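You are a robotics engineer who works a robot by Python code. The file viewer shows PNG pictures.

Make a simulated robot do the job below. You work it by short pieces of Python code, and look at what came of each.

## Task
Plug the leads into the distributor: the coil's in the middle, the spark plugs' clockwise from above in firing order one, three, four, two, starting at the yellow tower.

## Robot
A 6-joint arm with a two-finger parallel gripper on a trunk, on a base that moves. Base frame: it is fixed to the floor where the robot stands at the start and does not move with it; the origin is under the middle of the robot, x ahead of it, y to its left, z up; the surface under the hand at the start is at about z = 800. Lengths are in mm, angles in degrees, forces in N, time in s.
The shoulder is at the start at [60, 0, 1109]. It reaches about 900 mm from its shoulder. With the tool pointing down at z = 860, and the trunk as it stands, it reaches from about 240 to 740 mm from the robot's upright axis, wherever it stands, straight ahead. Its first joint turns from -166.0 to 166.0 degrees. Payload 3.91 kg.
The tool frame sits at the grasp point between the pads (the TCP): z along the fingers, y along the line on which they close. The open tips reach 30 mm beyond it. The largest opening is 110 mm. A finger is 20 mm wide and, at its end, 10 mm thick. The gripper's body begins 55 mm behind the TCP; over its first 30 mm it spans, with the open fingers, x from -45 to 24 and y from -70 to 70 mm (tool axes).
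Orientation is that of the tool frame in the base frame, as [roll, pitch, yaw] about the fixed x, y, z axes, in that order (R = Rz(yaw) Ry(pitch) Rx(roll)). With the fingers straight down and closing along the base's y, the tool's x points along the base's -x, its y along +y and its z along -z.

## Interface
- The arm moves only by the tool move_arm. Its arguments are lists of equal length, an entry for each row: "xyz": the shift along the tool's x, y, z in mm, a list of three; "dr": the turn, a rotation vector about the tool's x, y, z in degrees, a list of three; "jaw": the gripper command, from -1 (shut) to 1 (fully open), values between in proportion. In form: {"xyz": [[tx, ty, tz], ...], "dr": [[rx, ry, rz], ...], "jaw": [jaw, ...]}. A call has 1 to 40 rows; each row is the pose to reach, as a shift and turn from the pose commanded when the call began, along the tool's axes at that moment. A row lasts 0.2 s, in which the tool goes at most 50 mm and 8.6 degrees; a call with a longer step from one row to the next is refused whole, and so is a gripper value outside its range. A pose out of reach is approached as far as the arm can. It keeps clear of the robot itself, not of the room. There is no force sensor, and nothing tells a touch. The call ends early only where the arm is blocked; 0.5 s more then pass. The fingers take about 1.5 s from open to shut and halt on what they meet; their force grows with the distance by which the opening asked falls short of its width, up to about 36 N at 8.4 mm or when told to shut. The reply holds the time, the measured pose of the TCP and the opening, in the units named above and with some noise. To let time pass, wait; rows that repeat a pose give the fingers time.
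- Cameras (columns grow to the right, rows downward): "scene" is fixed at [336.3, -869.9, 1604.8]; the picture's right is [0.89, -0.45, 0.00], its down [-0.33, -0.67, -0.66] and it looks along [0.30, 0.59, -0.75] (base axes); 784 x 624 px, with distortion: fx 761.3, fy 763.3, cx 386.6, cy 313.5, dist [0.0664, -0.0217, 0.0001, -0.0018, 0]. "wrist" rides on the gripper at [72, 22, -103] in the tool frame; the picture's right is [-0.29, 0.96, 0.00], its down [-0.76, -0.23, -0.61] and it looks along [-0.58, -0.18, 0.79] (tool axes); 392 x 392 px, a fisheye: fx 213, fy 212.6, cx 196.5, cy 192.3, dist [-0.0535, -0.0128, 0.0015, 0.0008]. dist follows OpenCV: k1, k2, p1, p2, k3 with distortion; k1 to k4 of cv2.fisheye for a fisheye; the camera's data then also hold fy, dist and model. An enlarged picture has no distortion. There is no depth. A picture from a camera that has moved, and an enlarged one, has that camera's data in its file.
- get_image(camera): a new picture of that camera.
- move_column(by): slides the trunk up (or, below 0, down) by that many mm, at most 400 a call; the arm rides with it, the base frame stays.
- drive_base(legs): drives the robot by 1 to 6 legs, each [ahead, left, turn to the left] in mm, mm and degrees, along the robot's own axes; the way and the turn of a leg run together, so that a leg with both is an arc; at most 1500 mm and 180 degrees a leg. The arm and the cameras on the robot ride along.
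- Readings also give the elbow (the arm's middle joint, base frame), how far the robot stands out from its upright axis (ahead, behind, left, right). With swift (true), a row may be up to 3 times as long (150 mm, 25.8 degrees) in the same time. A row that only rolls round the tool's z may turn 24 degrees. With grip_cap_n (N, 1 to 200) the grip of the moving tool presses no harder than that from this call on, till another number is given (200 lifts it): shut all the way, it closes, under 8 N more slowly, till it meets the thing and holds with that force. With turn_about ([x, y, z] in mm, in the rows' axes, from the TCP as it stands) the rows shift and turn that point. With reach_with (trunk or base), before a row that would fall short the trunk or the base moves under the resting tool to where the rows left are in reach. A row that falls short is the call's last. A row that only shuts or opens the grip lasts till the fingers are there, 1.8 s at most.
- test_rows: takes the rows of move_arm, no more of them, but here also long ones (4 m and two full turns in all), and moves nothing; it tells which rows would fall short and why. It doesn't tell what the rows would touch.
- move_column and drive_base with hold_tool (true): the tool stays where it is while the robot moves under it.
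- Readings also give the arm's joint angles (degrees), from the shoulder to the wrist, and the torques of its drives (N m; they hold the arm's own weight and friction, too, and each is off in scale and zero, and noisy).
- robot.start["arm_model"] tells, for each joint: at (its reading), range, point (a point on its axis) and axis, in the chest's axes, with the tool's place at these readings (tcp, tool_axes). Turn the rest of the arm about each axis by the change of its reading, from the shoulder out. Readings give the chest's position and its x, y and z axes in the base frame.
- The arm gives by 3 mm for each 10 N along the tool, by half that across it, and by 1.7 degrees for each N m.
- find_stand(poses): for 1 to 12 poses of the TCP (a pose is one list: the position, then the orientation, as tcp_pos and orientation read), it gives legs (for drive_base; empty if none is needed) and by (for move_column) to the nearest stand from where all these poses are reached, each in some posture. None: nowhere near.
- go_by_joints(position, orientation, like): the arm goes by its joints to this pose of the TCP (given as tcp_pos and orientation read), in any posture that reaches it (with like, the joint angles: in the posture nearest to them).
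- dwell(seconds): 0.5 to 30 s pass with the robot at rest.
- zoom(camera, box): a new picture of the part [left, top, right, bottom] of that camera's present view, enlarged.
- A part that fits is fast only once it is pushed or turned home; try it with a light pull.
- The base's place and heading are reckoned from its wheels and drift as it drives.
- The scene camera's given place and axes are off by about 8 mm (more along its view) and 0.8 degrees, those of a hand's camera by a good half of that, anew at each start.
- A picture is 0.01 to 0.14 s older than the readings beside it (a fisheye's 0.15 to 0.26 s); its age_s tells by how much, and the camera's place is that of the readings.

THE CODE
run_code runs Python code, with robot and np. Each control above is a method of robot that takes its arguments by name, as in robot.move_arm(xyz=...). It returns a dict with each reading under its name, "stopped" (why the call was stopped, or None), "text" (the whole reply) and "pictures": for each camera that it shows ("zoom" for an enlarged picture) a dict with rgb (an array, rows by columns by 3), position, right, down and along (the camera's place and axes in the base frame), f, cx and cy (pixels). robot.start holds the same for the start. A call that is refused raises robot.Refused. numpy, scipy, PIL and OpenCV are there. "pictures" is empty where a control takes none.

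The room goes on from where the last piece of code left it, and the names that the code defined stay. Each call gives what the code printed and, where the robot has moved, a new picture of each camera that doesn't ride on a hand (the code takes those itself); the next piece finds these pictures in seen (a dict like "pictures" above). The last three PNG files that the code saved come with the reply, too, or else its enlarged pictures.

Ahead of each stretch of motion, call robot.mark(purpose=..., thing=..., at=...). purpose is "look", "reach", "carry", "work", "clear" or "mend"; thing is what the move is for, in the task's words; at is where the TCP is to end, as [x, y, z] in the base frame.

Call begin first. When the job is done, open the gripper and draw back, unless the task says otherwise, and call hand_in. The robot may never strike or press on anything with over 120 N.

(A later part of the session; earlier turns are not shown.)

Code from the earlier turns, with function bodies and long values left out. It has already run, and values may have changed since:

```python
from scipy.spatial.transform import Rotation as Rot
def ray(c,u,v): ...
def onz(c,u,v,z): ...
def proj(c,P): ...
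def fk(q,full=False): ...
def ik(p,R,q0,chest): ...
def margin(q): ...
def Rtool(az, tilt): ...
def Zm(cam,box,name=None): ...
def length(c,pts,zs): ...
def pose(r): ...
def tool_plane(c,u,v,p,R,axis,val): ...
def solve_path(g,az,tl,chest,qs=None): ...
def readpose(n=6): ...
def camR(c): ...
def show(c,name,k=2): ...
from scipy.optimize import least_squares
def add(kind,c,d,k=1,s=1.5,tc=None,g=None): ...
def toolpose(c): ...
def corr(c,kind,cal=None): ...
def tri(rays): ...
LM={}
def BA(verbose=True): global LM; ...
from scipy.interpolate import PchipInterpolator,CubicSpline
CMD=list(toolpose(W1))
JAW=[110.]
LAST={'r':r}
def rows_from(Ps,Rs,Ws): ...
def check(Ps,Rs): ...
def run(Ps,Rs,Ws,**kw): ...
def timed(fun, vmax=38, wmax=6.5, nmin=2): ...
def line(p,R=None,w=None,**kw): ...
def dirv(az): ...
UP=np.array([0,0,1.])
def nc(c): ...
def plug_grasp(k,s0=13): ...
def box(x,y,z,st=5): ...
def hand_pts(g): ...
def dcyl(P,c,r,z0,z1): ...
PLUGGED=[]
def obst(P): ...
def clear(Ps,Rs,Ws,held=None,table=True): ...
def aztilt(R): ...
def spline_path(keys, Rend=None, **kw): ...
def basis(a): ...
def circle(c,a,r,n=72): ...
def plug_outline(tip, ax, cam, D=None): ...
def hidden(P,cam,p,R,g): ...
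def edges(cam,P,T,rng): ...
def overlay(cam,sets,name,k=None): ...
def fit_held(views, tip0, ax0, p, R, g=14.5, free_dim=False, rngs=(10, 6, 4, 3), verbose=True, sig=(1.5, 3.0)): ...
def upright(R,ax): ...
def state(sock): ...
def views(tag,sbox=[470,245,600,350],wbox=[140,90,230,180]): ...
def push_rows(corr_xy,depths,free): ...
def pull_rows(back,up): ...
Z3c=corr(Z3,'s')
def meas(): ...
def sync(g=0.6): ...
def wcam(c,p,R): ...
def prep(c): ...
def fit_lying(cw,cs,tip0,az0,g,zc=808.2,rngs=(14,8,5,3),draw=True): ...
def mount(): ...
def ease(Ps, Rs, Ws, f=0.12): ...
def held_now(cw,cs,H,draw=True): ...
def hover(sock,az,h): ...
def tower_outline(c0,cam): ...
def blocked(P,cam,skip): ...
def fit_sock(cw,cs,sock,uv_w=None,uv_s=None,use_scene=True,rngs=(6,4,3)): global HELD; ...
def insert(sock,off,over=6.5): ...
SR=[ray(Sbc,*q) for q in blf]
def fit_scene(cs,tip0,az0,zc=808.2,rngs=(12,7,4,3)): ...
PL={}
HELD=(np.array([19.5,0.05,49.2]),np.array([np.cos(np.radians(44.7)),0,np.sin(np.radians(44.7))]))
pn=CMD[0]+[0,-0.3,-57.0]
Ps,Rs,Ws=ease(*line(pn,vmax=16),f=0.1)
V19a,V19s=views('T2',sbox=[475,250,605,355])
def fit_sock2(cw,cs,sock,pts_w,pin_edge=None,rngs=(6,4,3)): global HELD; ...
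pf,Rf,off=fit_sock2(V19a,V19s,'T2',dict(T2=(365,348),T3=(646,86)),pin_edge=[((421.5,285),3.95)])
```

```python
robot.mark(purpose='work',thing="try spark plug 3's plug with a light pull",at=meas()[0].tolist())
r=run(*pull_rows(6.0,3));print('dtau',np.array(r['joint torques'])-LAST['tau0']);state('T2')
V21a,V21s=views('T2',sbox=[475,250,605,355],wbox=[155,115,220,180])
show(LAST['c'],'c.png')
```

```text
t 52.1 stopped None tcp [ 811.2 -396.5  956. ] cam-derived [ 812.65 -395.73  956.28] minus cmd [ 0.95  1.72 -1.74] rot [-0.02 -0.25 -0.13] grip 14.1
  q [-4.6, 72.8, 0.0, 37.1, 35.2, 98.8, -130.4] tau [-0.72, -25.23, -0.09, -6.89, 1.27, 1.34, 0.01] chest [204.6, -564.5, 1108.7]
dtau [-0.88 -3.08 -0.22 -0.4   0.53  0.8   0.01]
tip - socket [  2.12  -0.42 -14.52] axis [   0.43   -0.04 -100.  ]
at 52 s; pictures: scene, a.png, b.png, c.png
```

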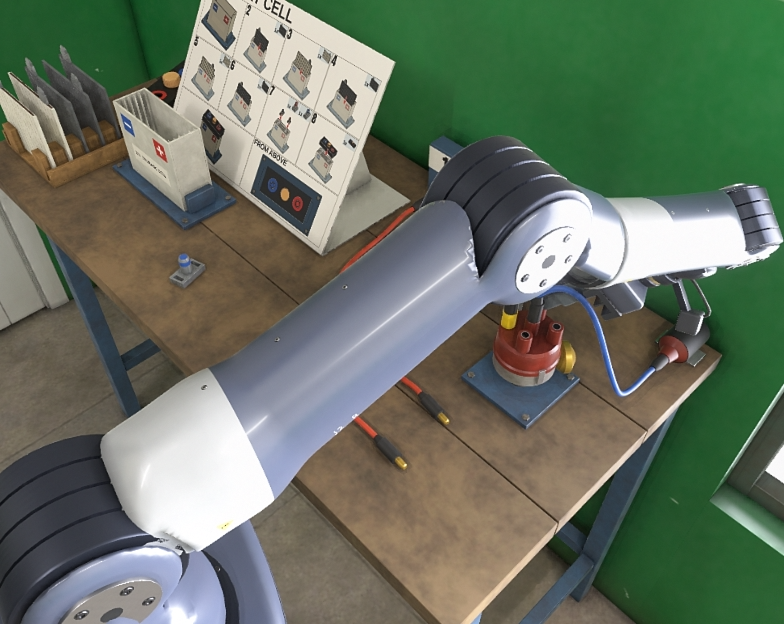

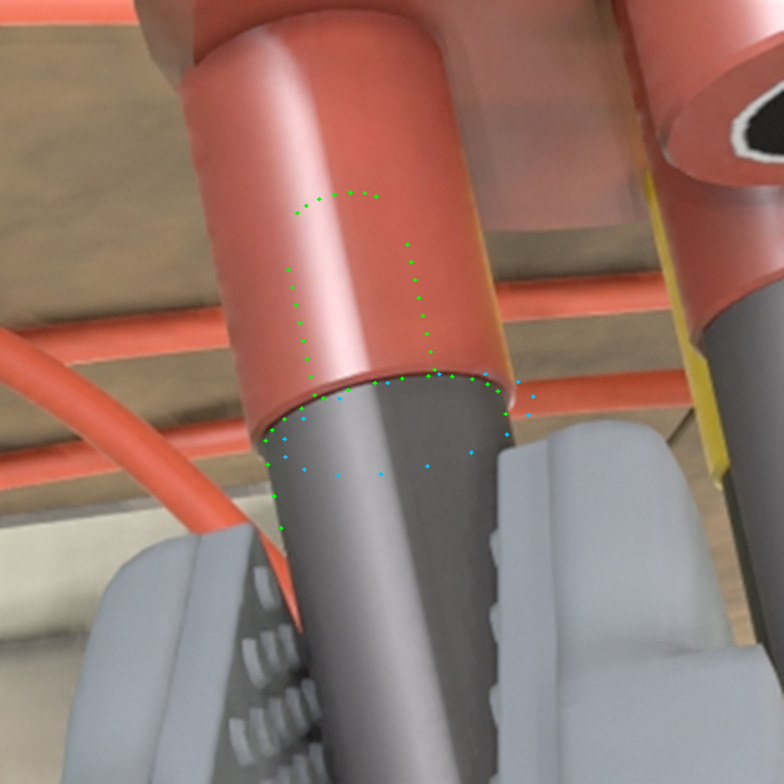

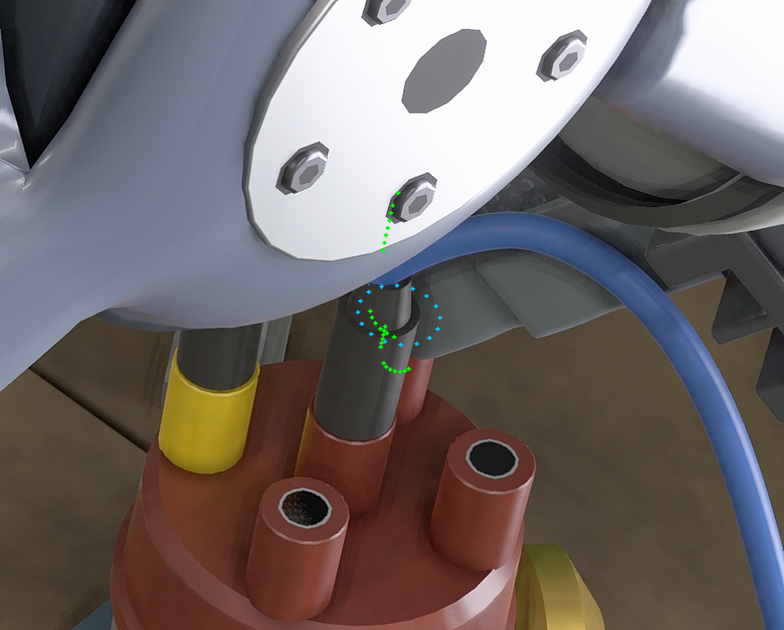

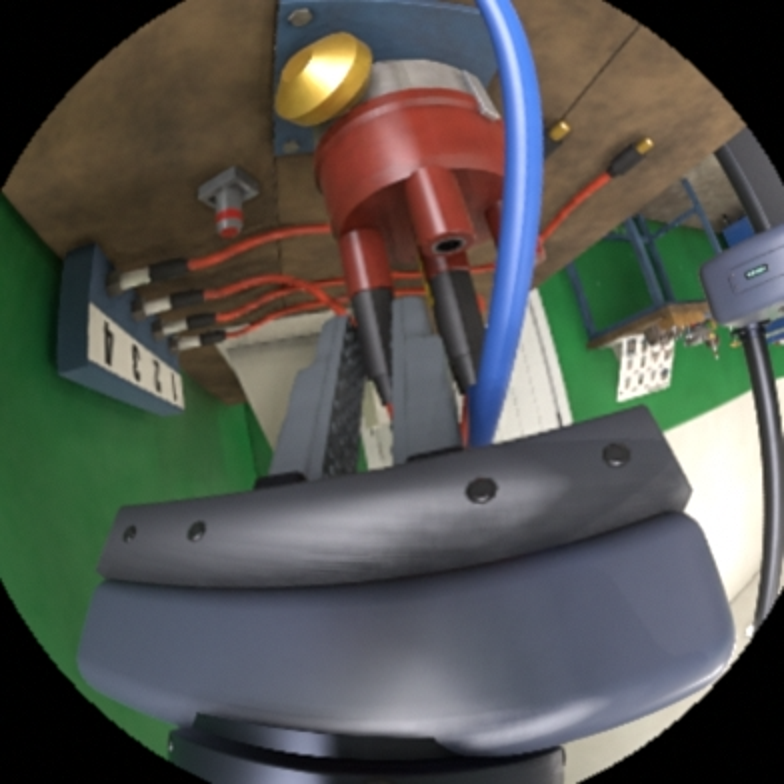

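```python
PLUGGED.append('T2')
p,R=CMD;fw=R[:,2].copy();fw[2]=0;fw/=np.linalg.norm(fw)
rel=p-2.3*UP+0.8*fw;Rrel=R.copy()
save=(CMD[0].copy(),CMD[1].copy(),JAW[0]);CMD[0]=rel;JAW[0]=19
G0=rel+30*R[:,2]
keys=[(0.22,G0-24*Rrel[:,2]+3*UP,312,-45,19),(0.52,G0+[15,-27,66],306,-42,19.01),(0.78,np.array([772,-445,1006.]),295,-35,26),(1,np.array([712,-448,975.]),286,-22,26)]
Ps,Rs,Ws=spline_path(keys,wmax=7,vmax=24);Ws=[19 if w<22.5 else 26 for w in Ws];check(Ps,Rs);clear(Ps,Rs,Ws)
CMD[0],CMD[1],JAW[0]=save
print(np.array([p+30*R[:,2] for p,R in zip(Ps,Rs)]).round(0).tolist(),Ws)
robot.mark(purpose='clear',thing="spark plug 3's plug",at=Ps[4].tolist())
r=run([rel,rel],[Rrel,Rrel],[0,19])
a=Zm('wrist',[150,125,250,225]);show(a,'a.png')
```

```text
rows 11 ik err 0.0 margin 11 max dq 9 min|J6| 63 end q [  -3.24   40.02    0.     84.04   24.28   62.9  -114.65]
clearance fingers/body/plug
[[  1.   6.  17.  36.  47.  52.  52.  45.  44.  48.  51.]
 [ 65.  81. 101. 120. 132. 137. 137. 128. 115. 105. 101.]]
[[801.0, -384.0, 939.0], [807.0, -392.0, 951.0], [810.0, -399.0, 973.0], [812.0, -404.0, 995.0], [805.0, -420.0, 1003.0], [790.0, -436.0, 1005.0], [770.0, -445.0, 1006.0], [750.0, -447.0, 999.0], [730.0, -448.0, 987.0], [717.0, -448.0, 979.0], [712.0, -448.0, 975.0]] [19, 19, 19, 19, 19, 26, 26, 26, 26, 26, 26]
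t 53.1 stopped None tcp [ 811.1 -396.5  956.1] cam-derived [ 812.57 -395.75  956.33] minus cmd [1.4  1.1  0.61] rot [-0.03 -0.11 -0.11] grip 19.2
  q [-4.6, 73.0, 0.0, 36.8, 35.2, 99.0, -130.2] tau [0.5, -21.7, -0.16, -5.82, 0.52, 0.45, -0.08] chest [204.2, -564.6, 1109.0]
at 53 s; pictures: scene, a.png
```

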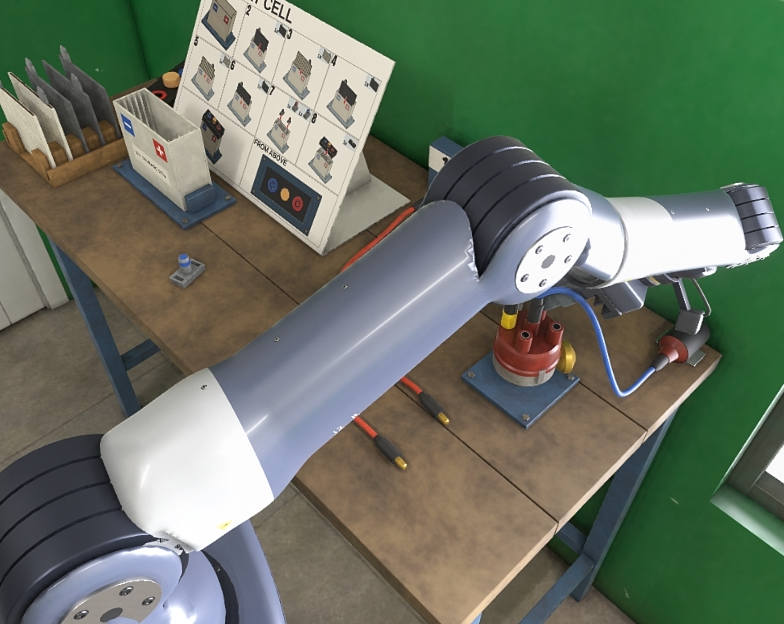

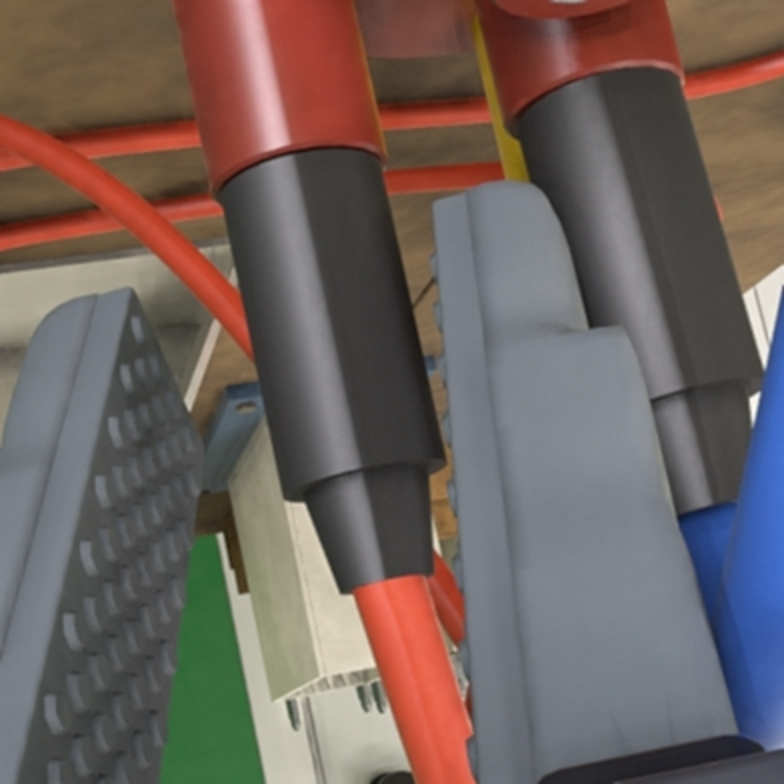

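```python
r=run(Ps[:],Rs[:],Ws[:])
W22=LAST['c'];show(W22,'a.png');S22=Zm('scene',[330,190,630,430],'b.png')
W22z=Zm('wrist',[90,120,290,260]);show(W22z,'c.png')
```

```text
t 55.7 stopped None tcp [ 713.3 -458.  1003.2] cam-derived [ 714.97 -457.57 1005.05] minus cmd [-0.13  1.24  2.23] rot [-0.01 -0.35 -0.32] grip 25.8
  q [-3.2, 39.7, 0.0, 84.6, 24.4, 62.3, -114.6] tau [-0.17, -15.35, -0.18, -5.77, 0.25, 0.26, 0.02] chest [204.1, -562.7, 1109.7]
at 56 s; pictures: scene, a.png, b.png, c.png
```

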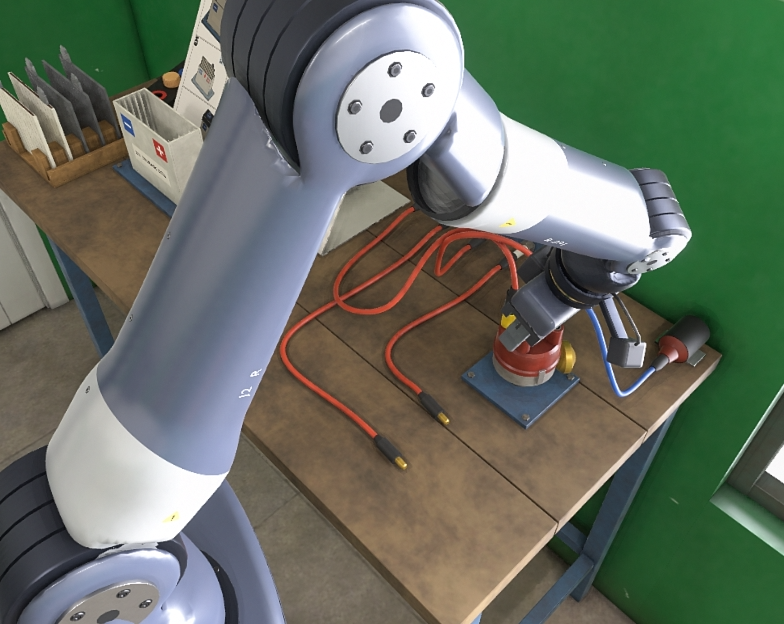

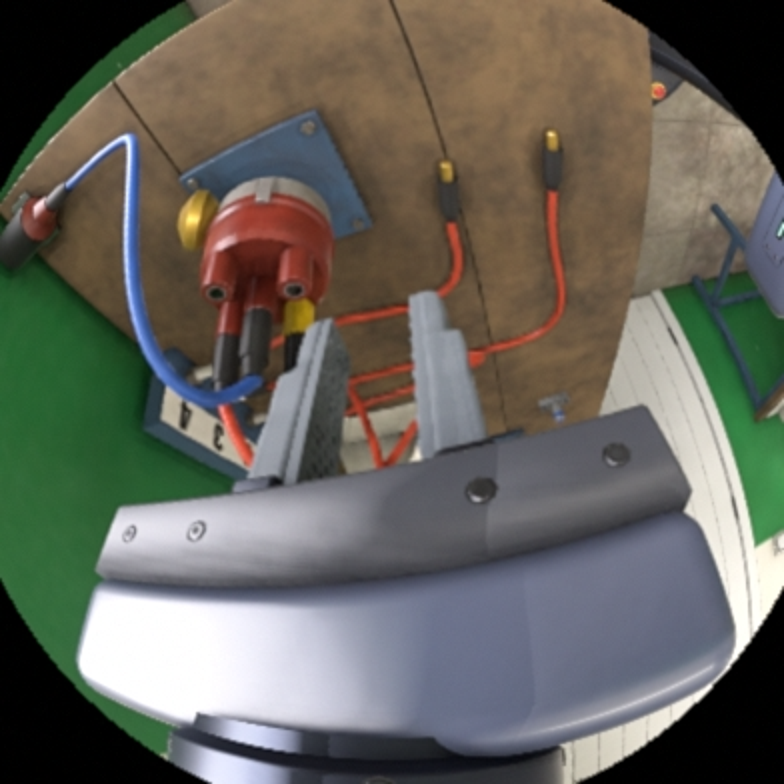

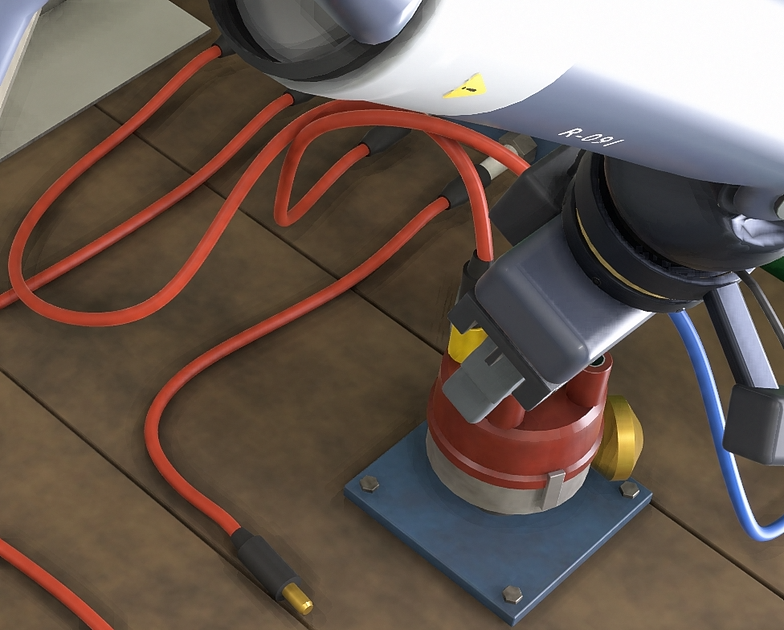

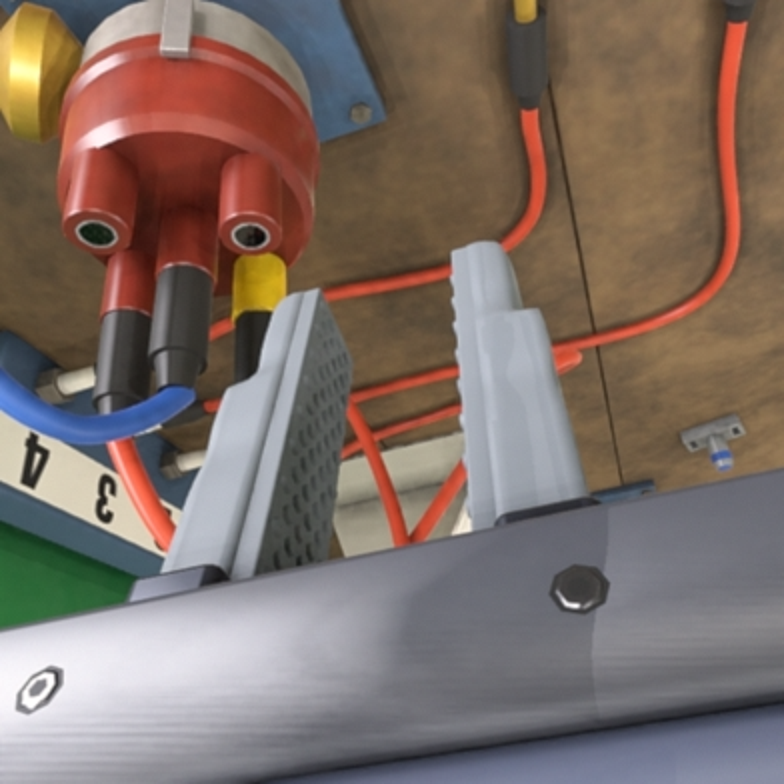

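```python
pm,Rm=meas();S22c=corr(S22,'s')
p21,R21=toolpose(V21a);W21=wcam(dict(robot.start['pictures']['wrist']),p21,R21)
S4=tri([ray(W21,189/2,265/2),ray(Z3c,393,514)]);print('S4',S4)
pts=np.array([(447,202),(420,222),(385,255),(350,281),(300,308),(240,339),(195,368),(163,398),(151,435),(163,470),(195,500),(238,533)],float)
zs=[S4[2],S4[2]-5,809,804.5,804,804,804,804,804,804,805,808]
P=np.array([onz(S22c,u,v,z) for (u,v),z in zip(pts,zs)]);t=np.r_[0,np.cumsum(np.linalg.norm(np.diff(P,axis=0),axis=1))]
Q=CubicSpline(t,P)(np.linspace(0,t[-1],300));print('lead 4 length',np.linalg.norm(np.diff(Q,axis=0),axis=1).sum());print(P.round(0).tolist())
# blue lead from the hand picture (stale by a few mm) and the scene
Wc=wcam(W22,pm+[2,0,2],Rm)
for uv in[(258,381),(240,391),(220,398),(195,394),(170,378),(150,345),(137,300),(131,250),(132,190)]:
    r1=ray(Wc,uv[0]/2,uv[1]/2)
    ds=np.array([abs((r2[0]-r1[0])@np.cross(r1[1],r2[1]))/np.linalg.norm(np.cross(r1[1],r2[1])) for r2 in SR[:330]]);j=ds.argmin()
    X=tri([r1,SR[j]]);d=X-LM['C'];print(uv,j,round(ds[j],1),X,'r %.0f az %.0f'%(np.hypot(*d[:2]),np.degrees(np.arctan2(d[1],d[0]))))
print(proj(Wc,[LM['T3'],LM['T4'],LM['C']+40*UP])*2)
Sp=Zm('scene',[345,375,475,480])
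for k in 'bd':
    t_,a_,P_=fit_scene(Sp,*PL[k]);PL[k]=(t_,a_);print(k,t_,a_)
```

```text
S4 [ 850.35 -221.6   821.33]
lead 4 length 314.29830168088836
[[850.0, -223.0, 821.0], [831.0, -226.0, 816.0], [805.0, -234.0, 809.0], [780.0, -239.0, 804.0], [745.0, -244.0, 804.0], [705.0, -250.0, 804.0], [674.0, -258.0, 804.0], [650.0, -269.0, 804.0], [633.0, -289.0, 804.0], [629.0, -312.0, 804.0], [634.0, -336.0, 805.0], [643.0, -366.0, 808.0]]
(258, 381) 4 0.1 [ 772.89 -396.2   962.26] r 1 az 124
(240, 391) 220 0.1 [ 723.71 -550.18 1062.84] r 161 az -108
(220, 398) 217 0.1 [ 726.04 -546.98 1061.14] r 157 az -108
(195, 394) 211 0.1 [ 731.54 -539.75 1056.23] r 149 az -106
(170, 378) 202 0.0 [ 742.46 -526.62 1045.32] r 133 az -104
(150, 345) 189 0.0 [ 767.75 -498.85 1016.24] r 102 az -93
(137, 300) 185 0.0 [ 812.2  -458.5   956.78] r 72 az -58
(131, 250) 208 0.1 [ 846.31 -442.62  896.69] r 86 az -32
(132, 190) 250 0.1 [ 857.27 -459.32  852.32] r 104 az -37
[[219.6  293.57]
 [297.14 290.04]
 [255.95 379.81]]
b [ 575.99 -452.84  808.2 ] 283.8073720689693
d [ 652.23 -419.61  808.2 ] 280.14546967454027
at 56 s; pictures: 151_zoom.png
```

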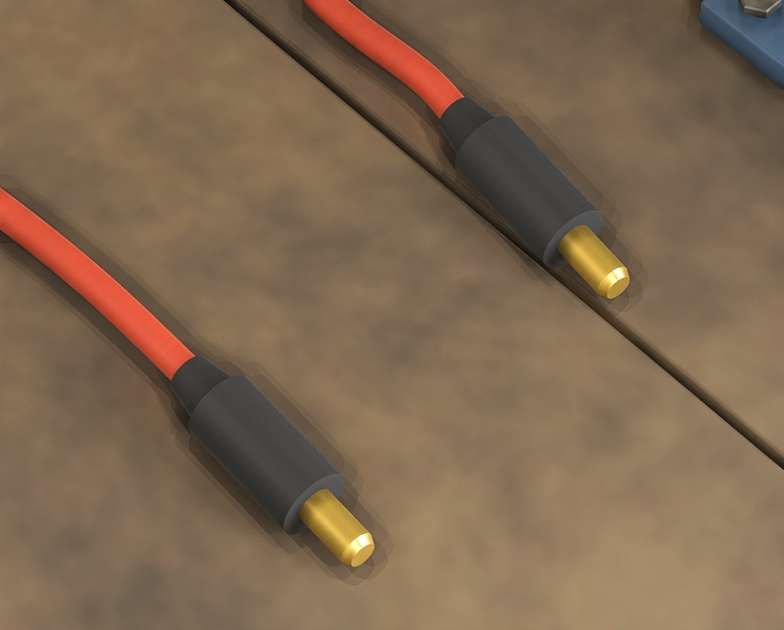

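```python
p19,R19=toolpose(V19a);W19=wcam(dict(robot.start['pictures']['wrist']),p19,R19)
cur=np.array([(455,345),(459,372),(462,320),(470,250),(480,170),(485,90),(477,10)],float)[1:]/2
cur=CubicSpline(np.arange(len(cur)),cur)(np.linspace(0,len(cur)-1,200))
BLUE=[]
for j in range(0,260,15):
    o,d=SR[j];ts=np.arange(850,1100,0.5);X=o+np.outer(ts,d);uv=proj(W19,X)
    dd=np.linalg.norm(uv[:,None]-cur[None],axis=2).min(1);i=dd.argmin();e=X[i]-LM['C']
    print(j,round(dd[i],1),X[i],'r %.0f az %.0f'%(np.hypot(*e[:2]),np.degrees(np.arctan2(e[1],e[0]))));BLUE.append(X[i])
print(LM['T3'])
```

```text
0 0.4 [ 772.06 -395.7   960.72] r 2 az 135
15 0.3 [ 776.   -397.42  965.64] r 2 az -3
30 0.1 [ 779.99 -400.42  970.43] r 7 az -26
45 0.3 [ 784.22 -403.94  974.36] r 13 az -32
60 0.2 [ 788.4  -407.74  977.4 ] r 18 az -35
75 0.4 [ 792.44 -411.83  979.48] r 24 az -38
90 0.5 [ 796.34 -416.39  980.44] r 30 az -40
105 0.4 [ 800.08 -421.78  980.05] r 36 az -43
120 0.3 [ 804.02 -427.46  977.54] r 43 az -45
135 0.5 [ 807.14 -433.62  974.17] r 49 az -47
150 0.3 [ 810.02 -439.76  969.33] r 56 az -49
165 0.5 [ 812.31 -446.66  963.65] r 63 az -52
180 0.3 [ 814.2  -453.88  956.21] r 70 az -54
195 0.2 [ 815.33 -461.47  947.47] r 77 az -57
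210 0.6 [ 816.07 -468.97  938.01] r 83 az -59
225 0.3 [ 817.47 -475.99  926.77] r 90 az -61
240 2.6 [ 818.9  -483.56  914.79] r 97 az -62
255 20.8 [ 818.91 -492.41  905.35] r 105 az -65
[ 791.25 -419.98  922.31]
at 56 s; pictures: none, as the robot has not moved
```

```python
OFF=np.array([-0.2,1.5,0.5])
td,azd=PL['d'];Gd=td-27.5*dirv(azd);Gd[2]=808.5;Gd-=OFF;Rd=Rtool(azd,42)
keys=[(0.35,np.array([664,-425,925.]),282,6,26),(0.68,Gd-45*Rd[:,2]+26*UP,azd,34,26),(0.9,Gd-13*Rd[:,2]+8*UP,azd,42,26),(1,Gd,azd,42,26)]
Ps,Rs,Ws=ease(*spline_path(keys,wmax=7.8,vmax=30),f=0.2);check(Ps,Rs);clear(Ps,Rs,Ws)
robot.mark(purpose='reach',thing="spark plug 4's lead",at=(Gd-30*Rd[:,2]).tolist())
r=run(Ps,Rs,Ws)
V23a=Zm('wrist',[145,112,245,212]);V23s=Zm('scene',[365,355,495,460])
pf,Rf,tipd,azd2=fit_lying(V23a,V23s,td,azd,26.0)
print('tip in tool',Rf.T@(tipd-pf),'tip centre',pf+30*Rf[:,2]);S23=Zm('scene',[330,190,630,430],'c.png')
```

```text
rows 13 ik err 0.0 margin 48 max dq 13 min|J6| 48 end q [-41.65  66.8    0.    80.12 -38.88  64.63 -30.71]
clearance fingers/body/plug
[[53. 52. 49. 51. 51. 51. 55. 62. 51. 26.  9.  3.  1.]
 [97. 87. 73. 57. 45. 39. 39. 54. 64. 49. 41. 38. 38.]]
t 58.5 stopped None tcp [ 644.3 -374.3  830.8] cam-derived [ 645.18 -372.88  831.88] minus cmd [1.13 1.39 1.58] rot [ 0.06 -0.05  0.07] grip 25.8
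  q [-41.7, 66.6, 0.0, 80.2, -38.8, 64.7, -30.7] tau [0.2, -18.55, -0.17, -3.01, -0.32, 0.63, -0.11] chest [204.2, -564.1, 1108.3]
dpose [-0.87 -0.32 -0.46  0.01  0.01 -0.01] tip [ 652.15 -419.54  808.22] az 279.9096675282333 pitch 0.179546447211479 [np.int64(68), np.int64(60)]
tip in tool [19.29 -0.06 47.87] tip centre [ 647.44 -393.67  808.59]
at 59 s; pictures: scene, a.png, b.png, c.png
```

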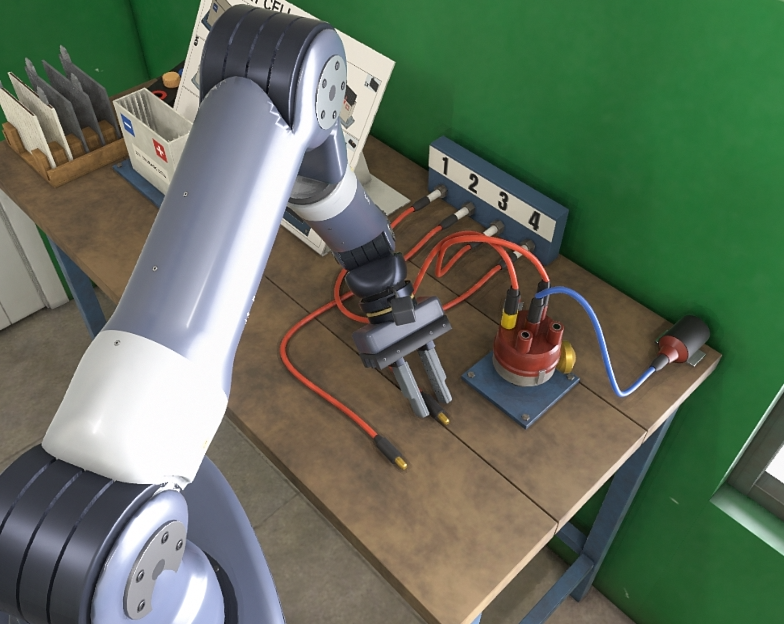

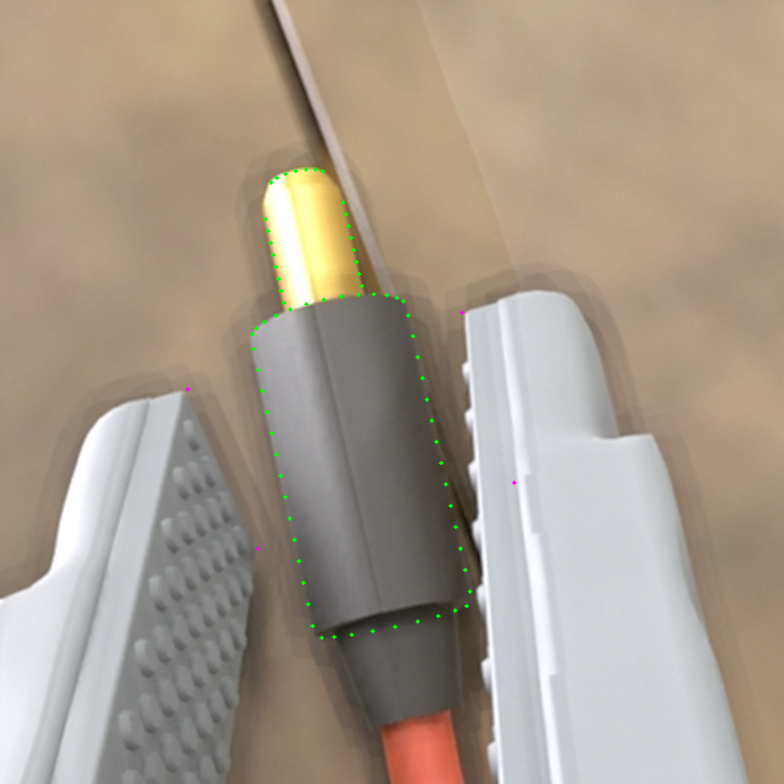

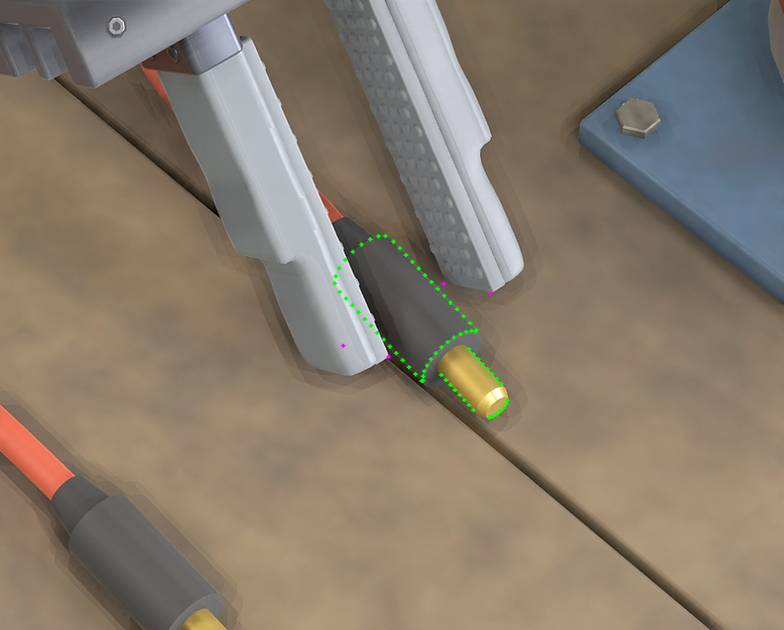

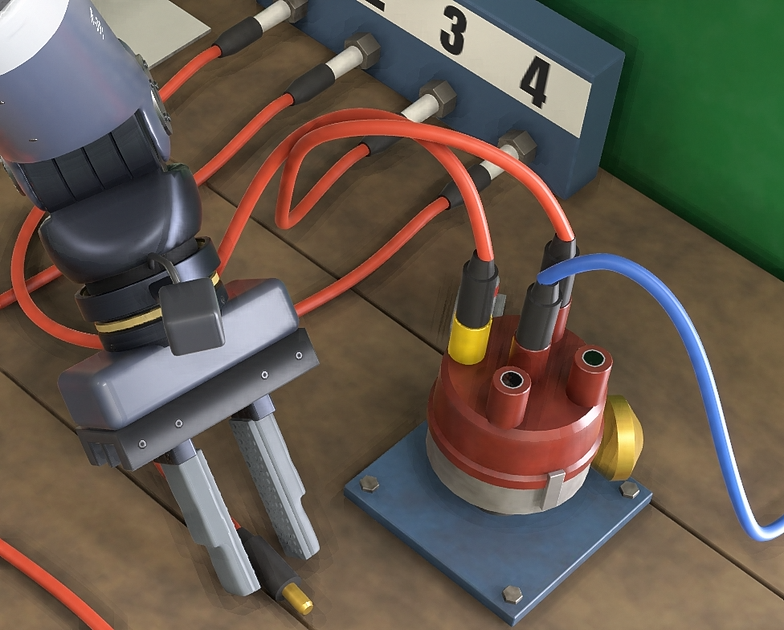

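```python
r=run([CMD[0]],[CMD[1]],[0])
V24a=Zm('wrist',[150,118,230,198]);V24s=Zm('scene',[365,355,495,460])
H4=held_now(V24a,V24s,(np.array([19.6,0,47.6]),np.array([np.cos(np.radians(42)),0,np.sin(np.radians(42))])))
HELD=(H4[0]*[1,0.5,1],H4[1]*[1,0,1]/np.linalg.norm(H4[1]*[1,0,1]))
G0=CMD[0]+30*CMD[1][:,2]
keys=[(0.17,G0+[4,4,38],279,35,0),(0.58,np.array([680,-400,925.]),272,-5,0),(0.84,np.array([715,-414,962.]),266,-28,0),(1,np.array([748,-419,966.]),263,-38,0)]
Ps,Rs,Ws=ease(*spline_path(keys,wmax=6.5,vmax=22),f=0.15);check(Ps,Rs);clear(Ps,Rs,Ws,HELD)
S4=np.array([850,-222.5,821]);print([round(np.linalg.norm(p+R@(HELD[0]-55*HELD[1])-S4)) for p,R in zip(Ps,Rs)])
```

```text
t 59.4 stopped None tcp [ 644.7 -374.2  831. ] cam-derived [ 645.47 -372.88  831.86] minus cmd [1.42 1.39 1.57] rot [0.01 0.   0.08] grip 14.2
  q [-41.7, 66.6, 0.0, 80.1, -38.8, 64.8, -30.8] tau [0.25, -18.49, 0.04, -2.74, -0.32, 0.72, -0.06] chest [204.2, -564.1, 1108.3]
held [19.88  0.26 46.61 41.66  0.28] sd [0.16 0.09 0.33 0.44 0.29] n [np.int64(41)] rms 0.2449217165730389
tip world [ 652.98 -418.84  810.13] axis [ 17.25 -98.5    0.66]
rows 17 ik err 0.0 margin 50 max dq 8 min|J6| 47 end q [   0.44   43.7     0.     86.71   48.05   55.27 -113.27]
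clearance fingers/body/plug
[[ 7. 21. 41. 51. 47. 46. 42. 39. 39. 41. 37. 37. 34. 24. 15. 13. 13.]
 [37. 36. 38. 29. 23. 20. 21. 28. 38. 51. 62. 74. 85. 92. 95. 95. 95.]
 [ 6. 20. 38. 54. 59. 56. 52. 48. 45. 43. 42. 39. 31. 20. 15. 15. 15.]]
[251, 249, 248, 248, 250, 252, 255, 259, 263, 267, 273, 278, 282, 281, 279, 278, 278]
at 59 s; pictures: scene, a.png, b.png
```

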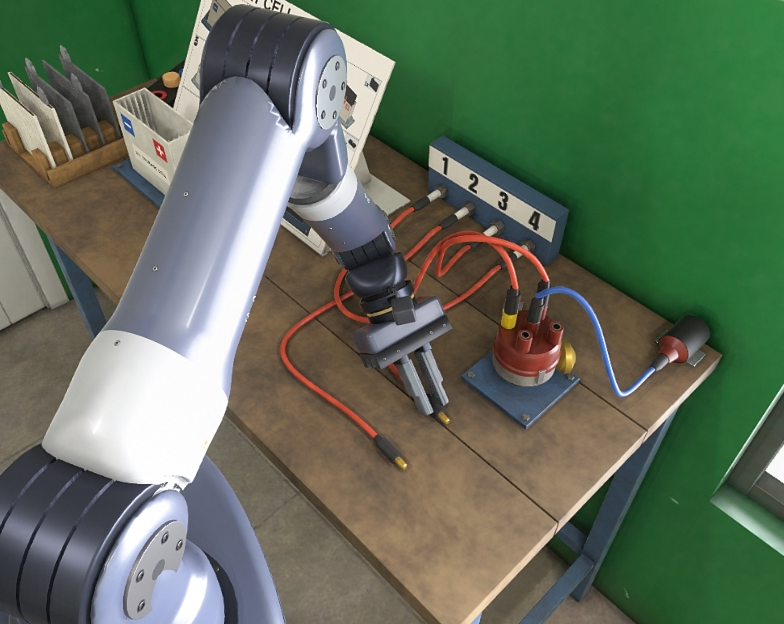

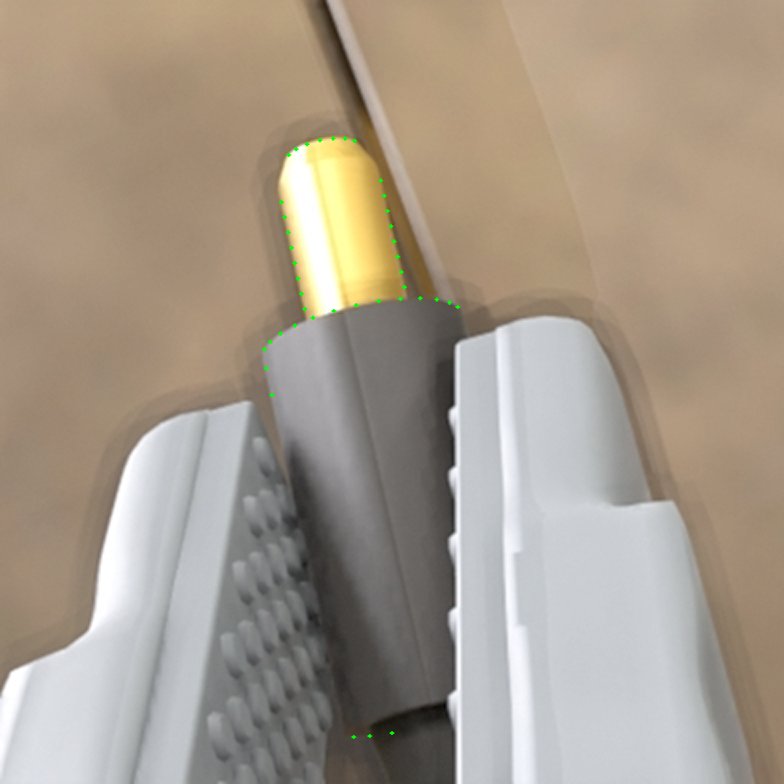

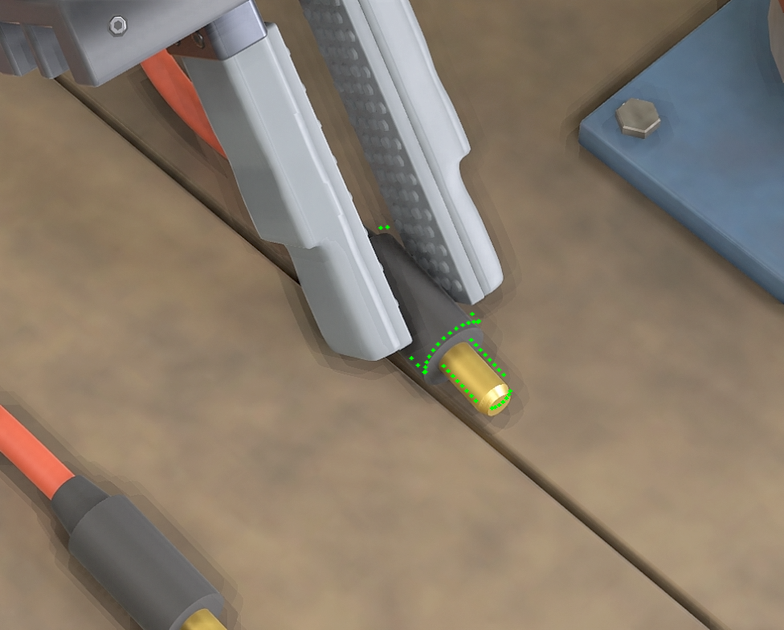

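```python
HELD=(np.array([19.7,0.15,47.1]),HELD[1])
keys=[(0.17,G0+[0,0,38],279,33,0),(0.56,np.array([666,-404,922.]),272,-8,0),(0.83,np.array([710,-415,961.]),266,-29,0),(1,np.array([748,-419,966.]),263,-38,0)]
Ps,Rs,Ws=ease(*spline_path(keys,wmax=6.5,vmax=22),f=0.15);check(Ps,Rs);clear(Ps,Rs,Ws,HELD)
ph,Rh,Gh,th=hover('T3',261,6)
robot.mark(purpose='carry',thing="spark plug 4's lead to the next tower clockwise",at=(ph-21*UP).tolist())
r=run(Ps,Rs,Ws);state('T3')
show(LAST['c'],'a.png');S25=Zm('scene',[380,190,660,420],'b.png');V25=Zm('wrist',[120,90,280,250]);show(V25,'c.png')
```

```text
rows 17 ik err 0.0 margin 51 max dq 9 min|J6| 44 end q [   0.44   43.7     0.     86.71   48.05   55.27 -113.27]
clearance fingers/body/plug
[[ 7. 21. 41. 57. 55. 54. 54. 51. 50. 50. 49. 42. 38. 25. 15. 13. 13.]
 [37. 35. 39. 33. 31. 30. 29. 31. 39. 50. 63. 74. 86. 92. 95. 95. 95.]
 [ 6. 19. 37. 51. 61. 66. 64. 61. 58. 55. 52. 47. 35. 20. 15. 14. 14.]]
t 63.3 stopped None tcp [ 745.3 -437.5  989.9] cam-derived [ 746.   -436.11  989.25] minus cmd [ 0.25  1.22 -0.39] rot [-0.33 -0.08  0.03] grip 14.2
  q [0.3, 43.6, 0.0, 86.7, 47.7, 55.1, -113.0] tau [0.48, -16.98, -0.01, -5.17, 0.6, 0.3, -0.05] chest [204.2, -565.1, 1109.7]
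tip - socket [-43.7   -3.01  17.63] axis [ -2.05 -18.37 -98.28]
at 63 s; pictures: scene, a.png, b.png, c.png
```

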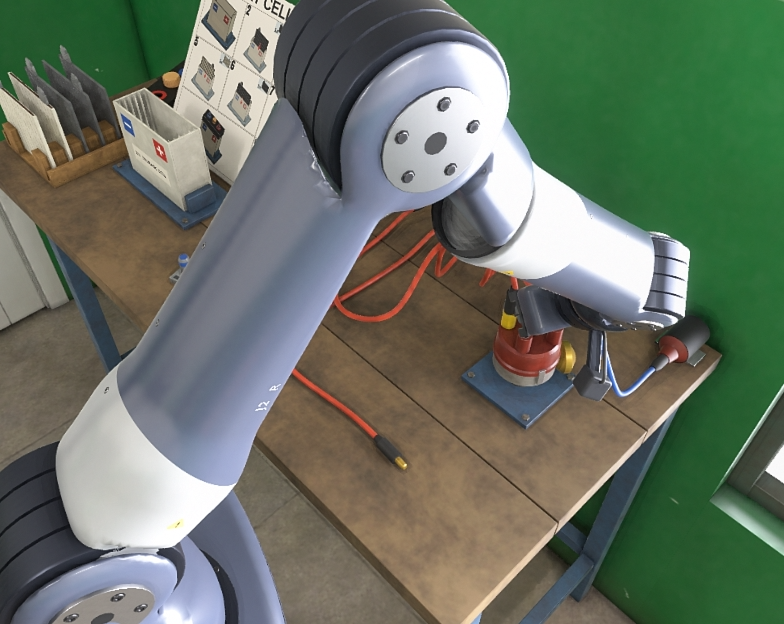

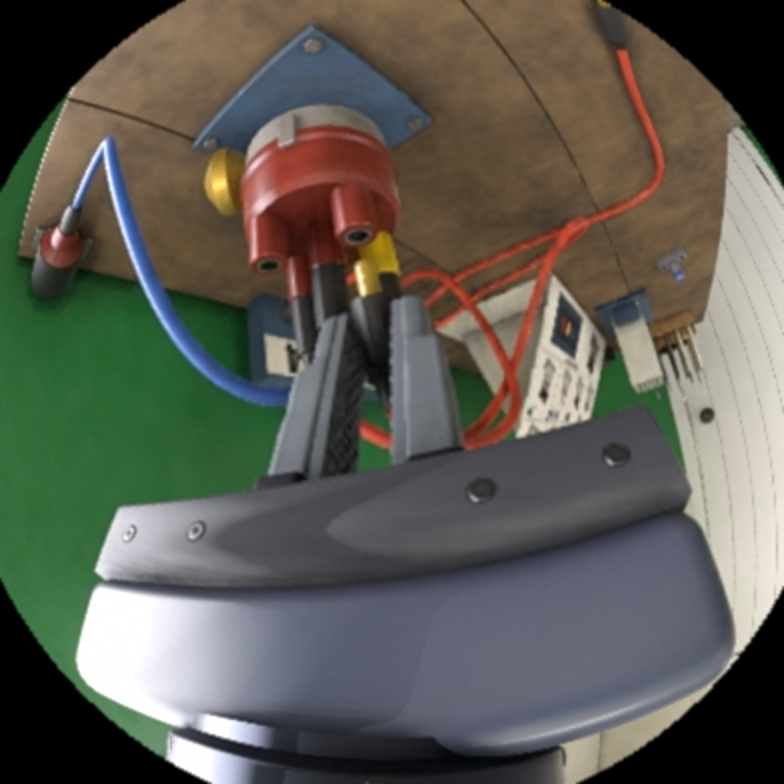

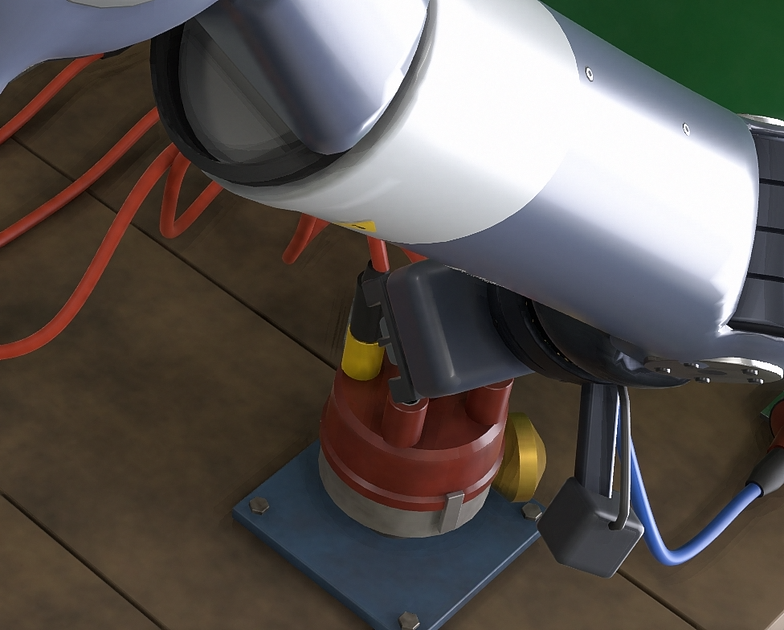

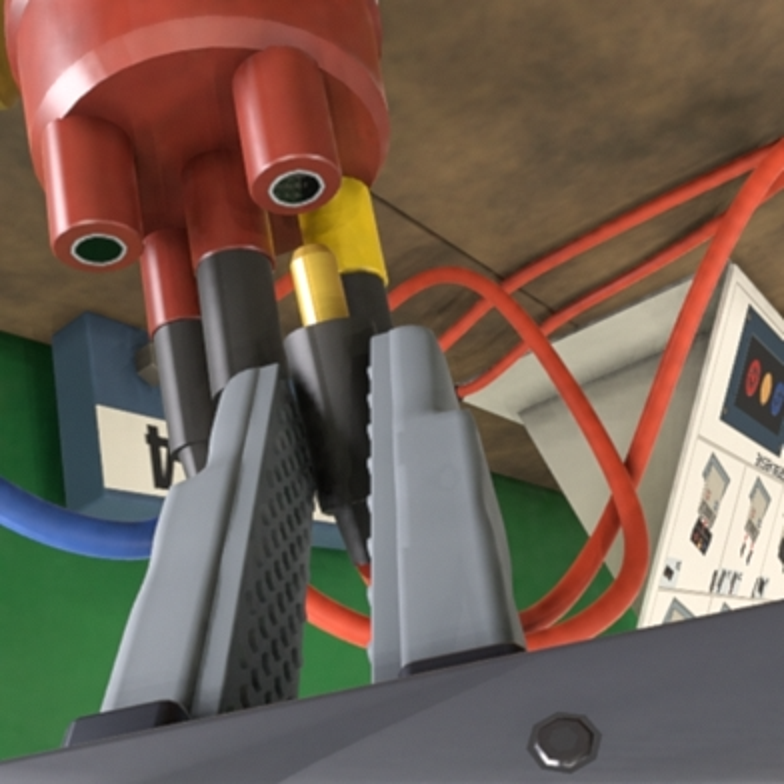

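```python
tauA=np.array(r['joint torques'])
OFF=np.array([0.2,1.2,0.3])
ph,Rh,Gh,th=hover('T3',261,5.5);Gh=Gh-OFF
G0=CMD[0]+30*CMD[1][:,2]
keys=[(0.55,Gh+[-17,-1,7],262,-44,0),(1,Gh,261,th,0)]
Ps,Rs,Ws=ease(*spline_path(keys,wmax=4,vmax=11),f=0.1);check(Ps,Rs);clear(Ps,Rs,Ws,HELD)
r=run(Ps,Rs,Ws);state('T3');print(np.array(r['joint torques'])-tauA)
V26a,V26s=views('T3',sbox=[420,215,640,390]);show(LAST['c'],'c.png')
```

```text
rows 8 ik err 0.0 margin 51 max dq 2 min|J6| 55 end q [   3.97   52.27    0.     79.42   58.98   60.15 -121.14]
clearance fingers/body/plug
[[12. 12. 12. 12. 10.  9.  9.  9.]
 [95. 95. 94. 93. 90. 88. 87. 87.]
 [14. 13. 11.  9.  5.  3.  1.  1.]]
t 65.2 stopped None tcp [ 786.4 -442.7  975. ] cam-derived [ 787.76 -440.96  974.61] minus cmd [0.01 2.06 1.07] rot [-0.18 -0.41  0.15] grip 14.2
  q [4.0, 51.9, 0.0, 79.8, 58.9, 60.0, -121.5] tau [2.55, -18.46, -0.08, -6.02, 1.0, -0.24, 0.02] chest [204.0, -565.0, 1109.7]
tip - socket [0.09 0.72 6.23] axis [   0.72   -0.32 -100.  ]
[ 2.07 -1.48 -0.07 -0.85  0.4  -0.54  0.07]
at 65 s; pictures: scene, a.png, b.png, c.png
```

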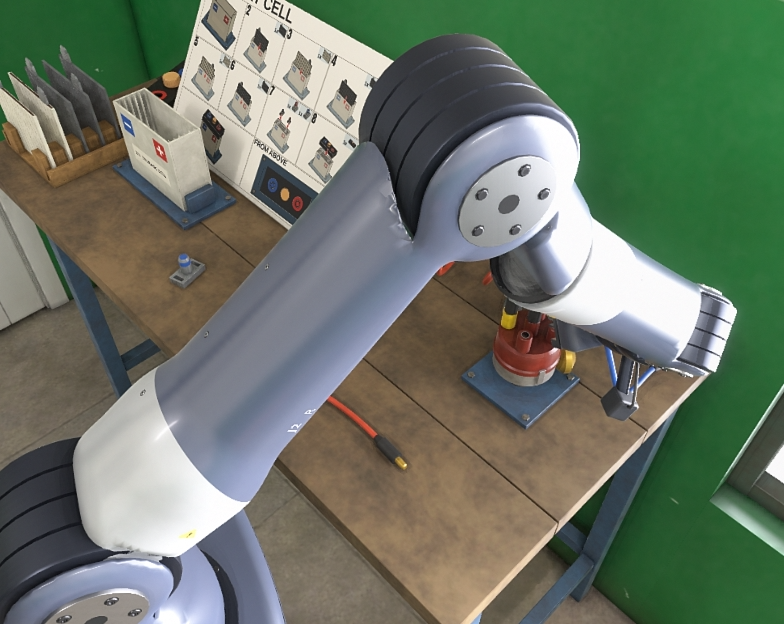

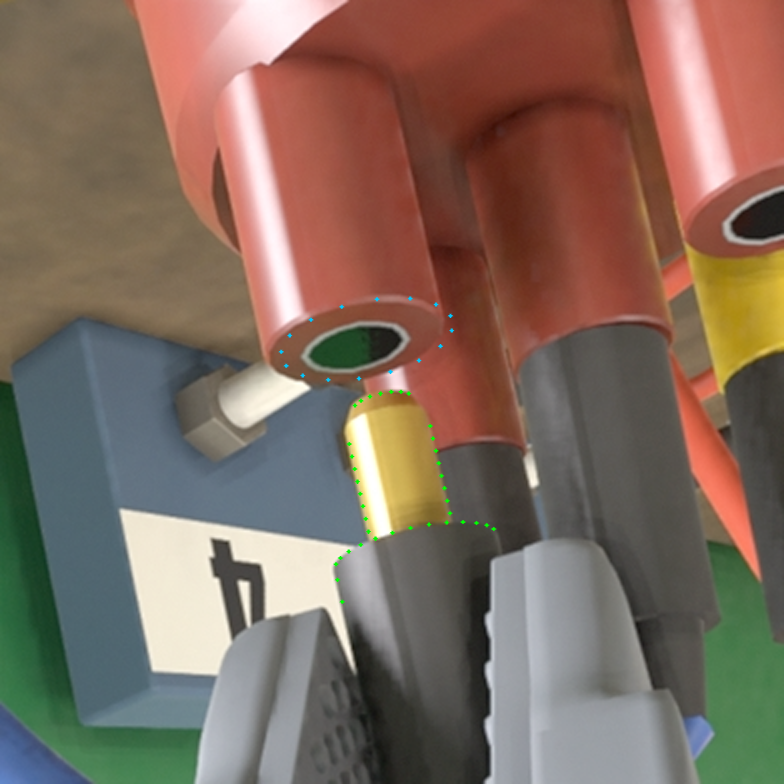

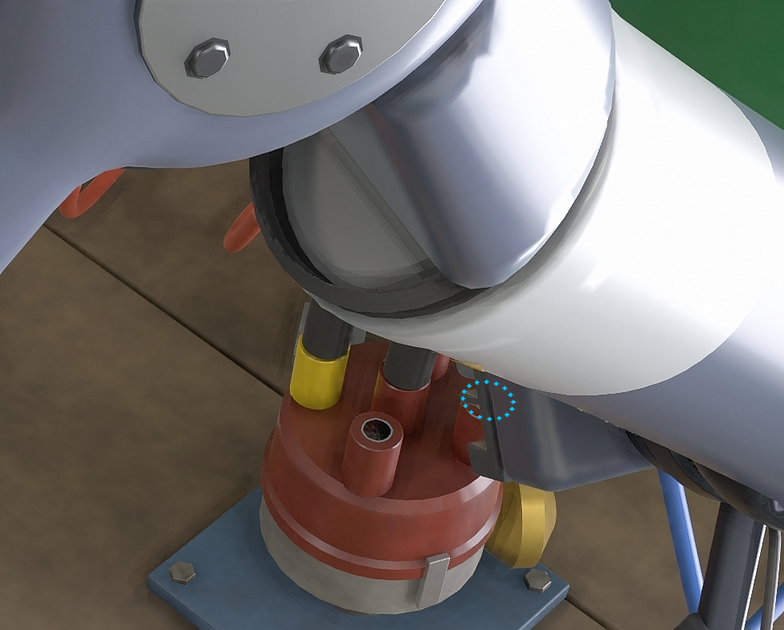

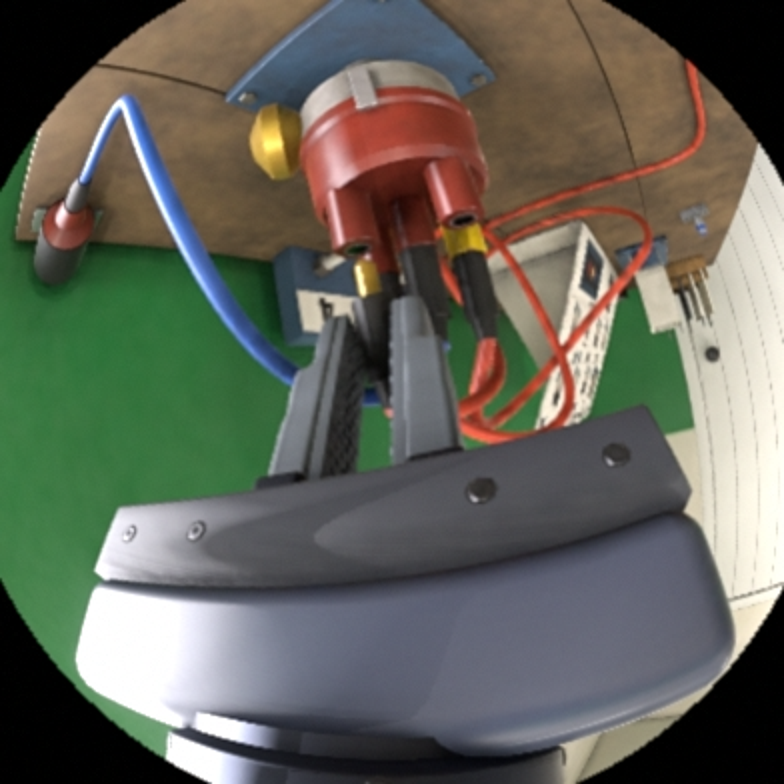

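```python
V26b=Zm('wrist',[158,85,253,180]);show(V26b,'a.png')
V26c=Zm('wrist',[200,105,300,225]);show(V26c,'b.png')
```

```text
at 65 s; pictures: a.png, b.png
```

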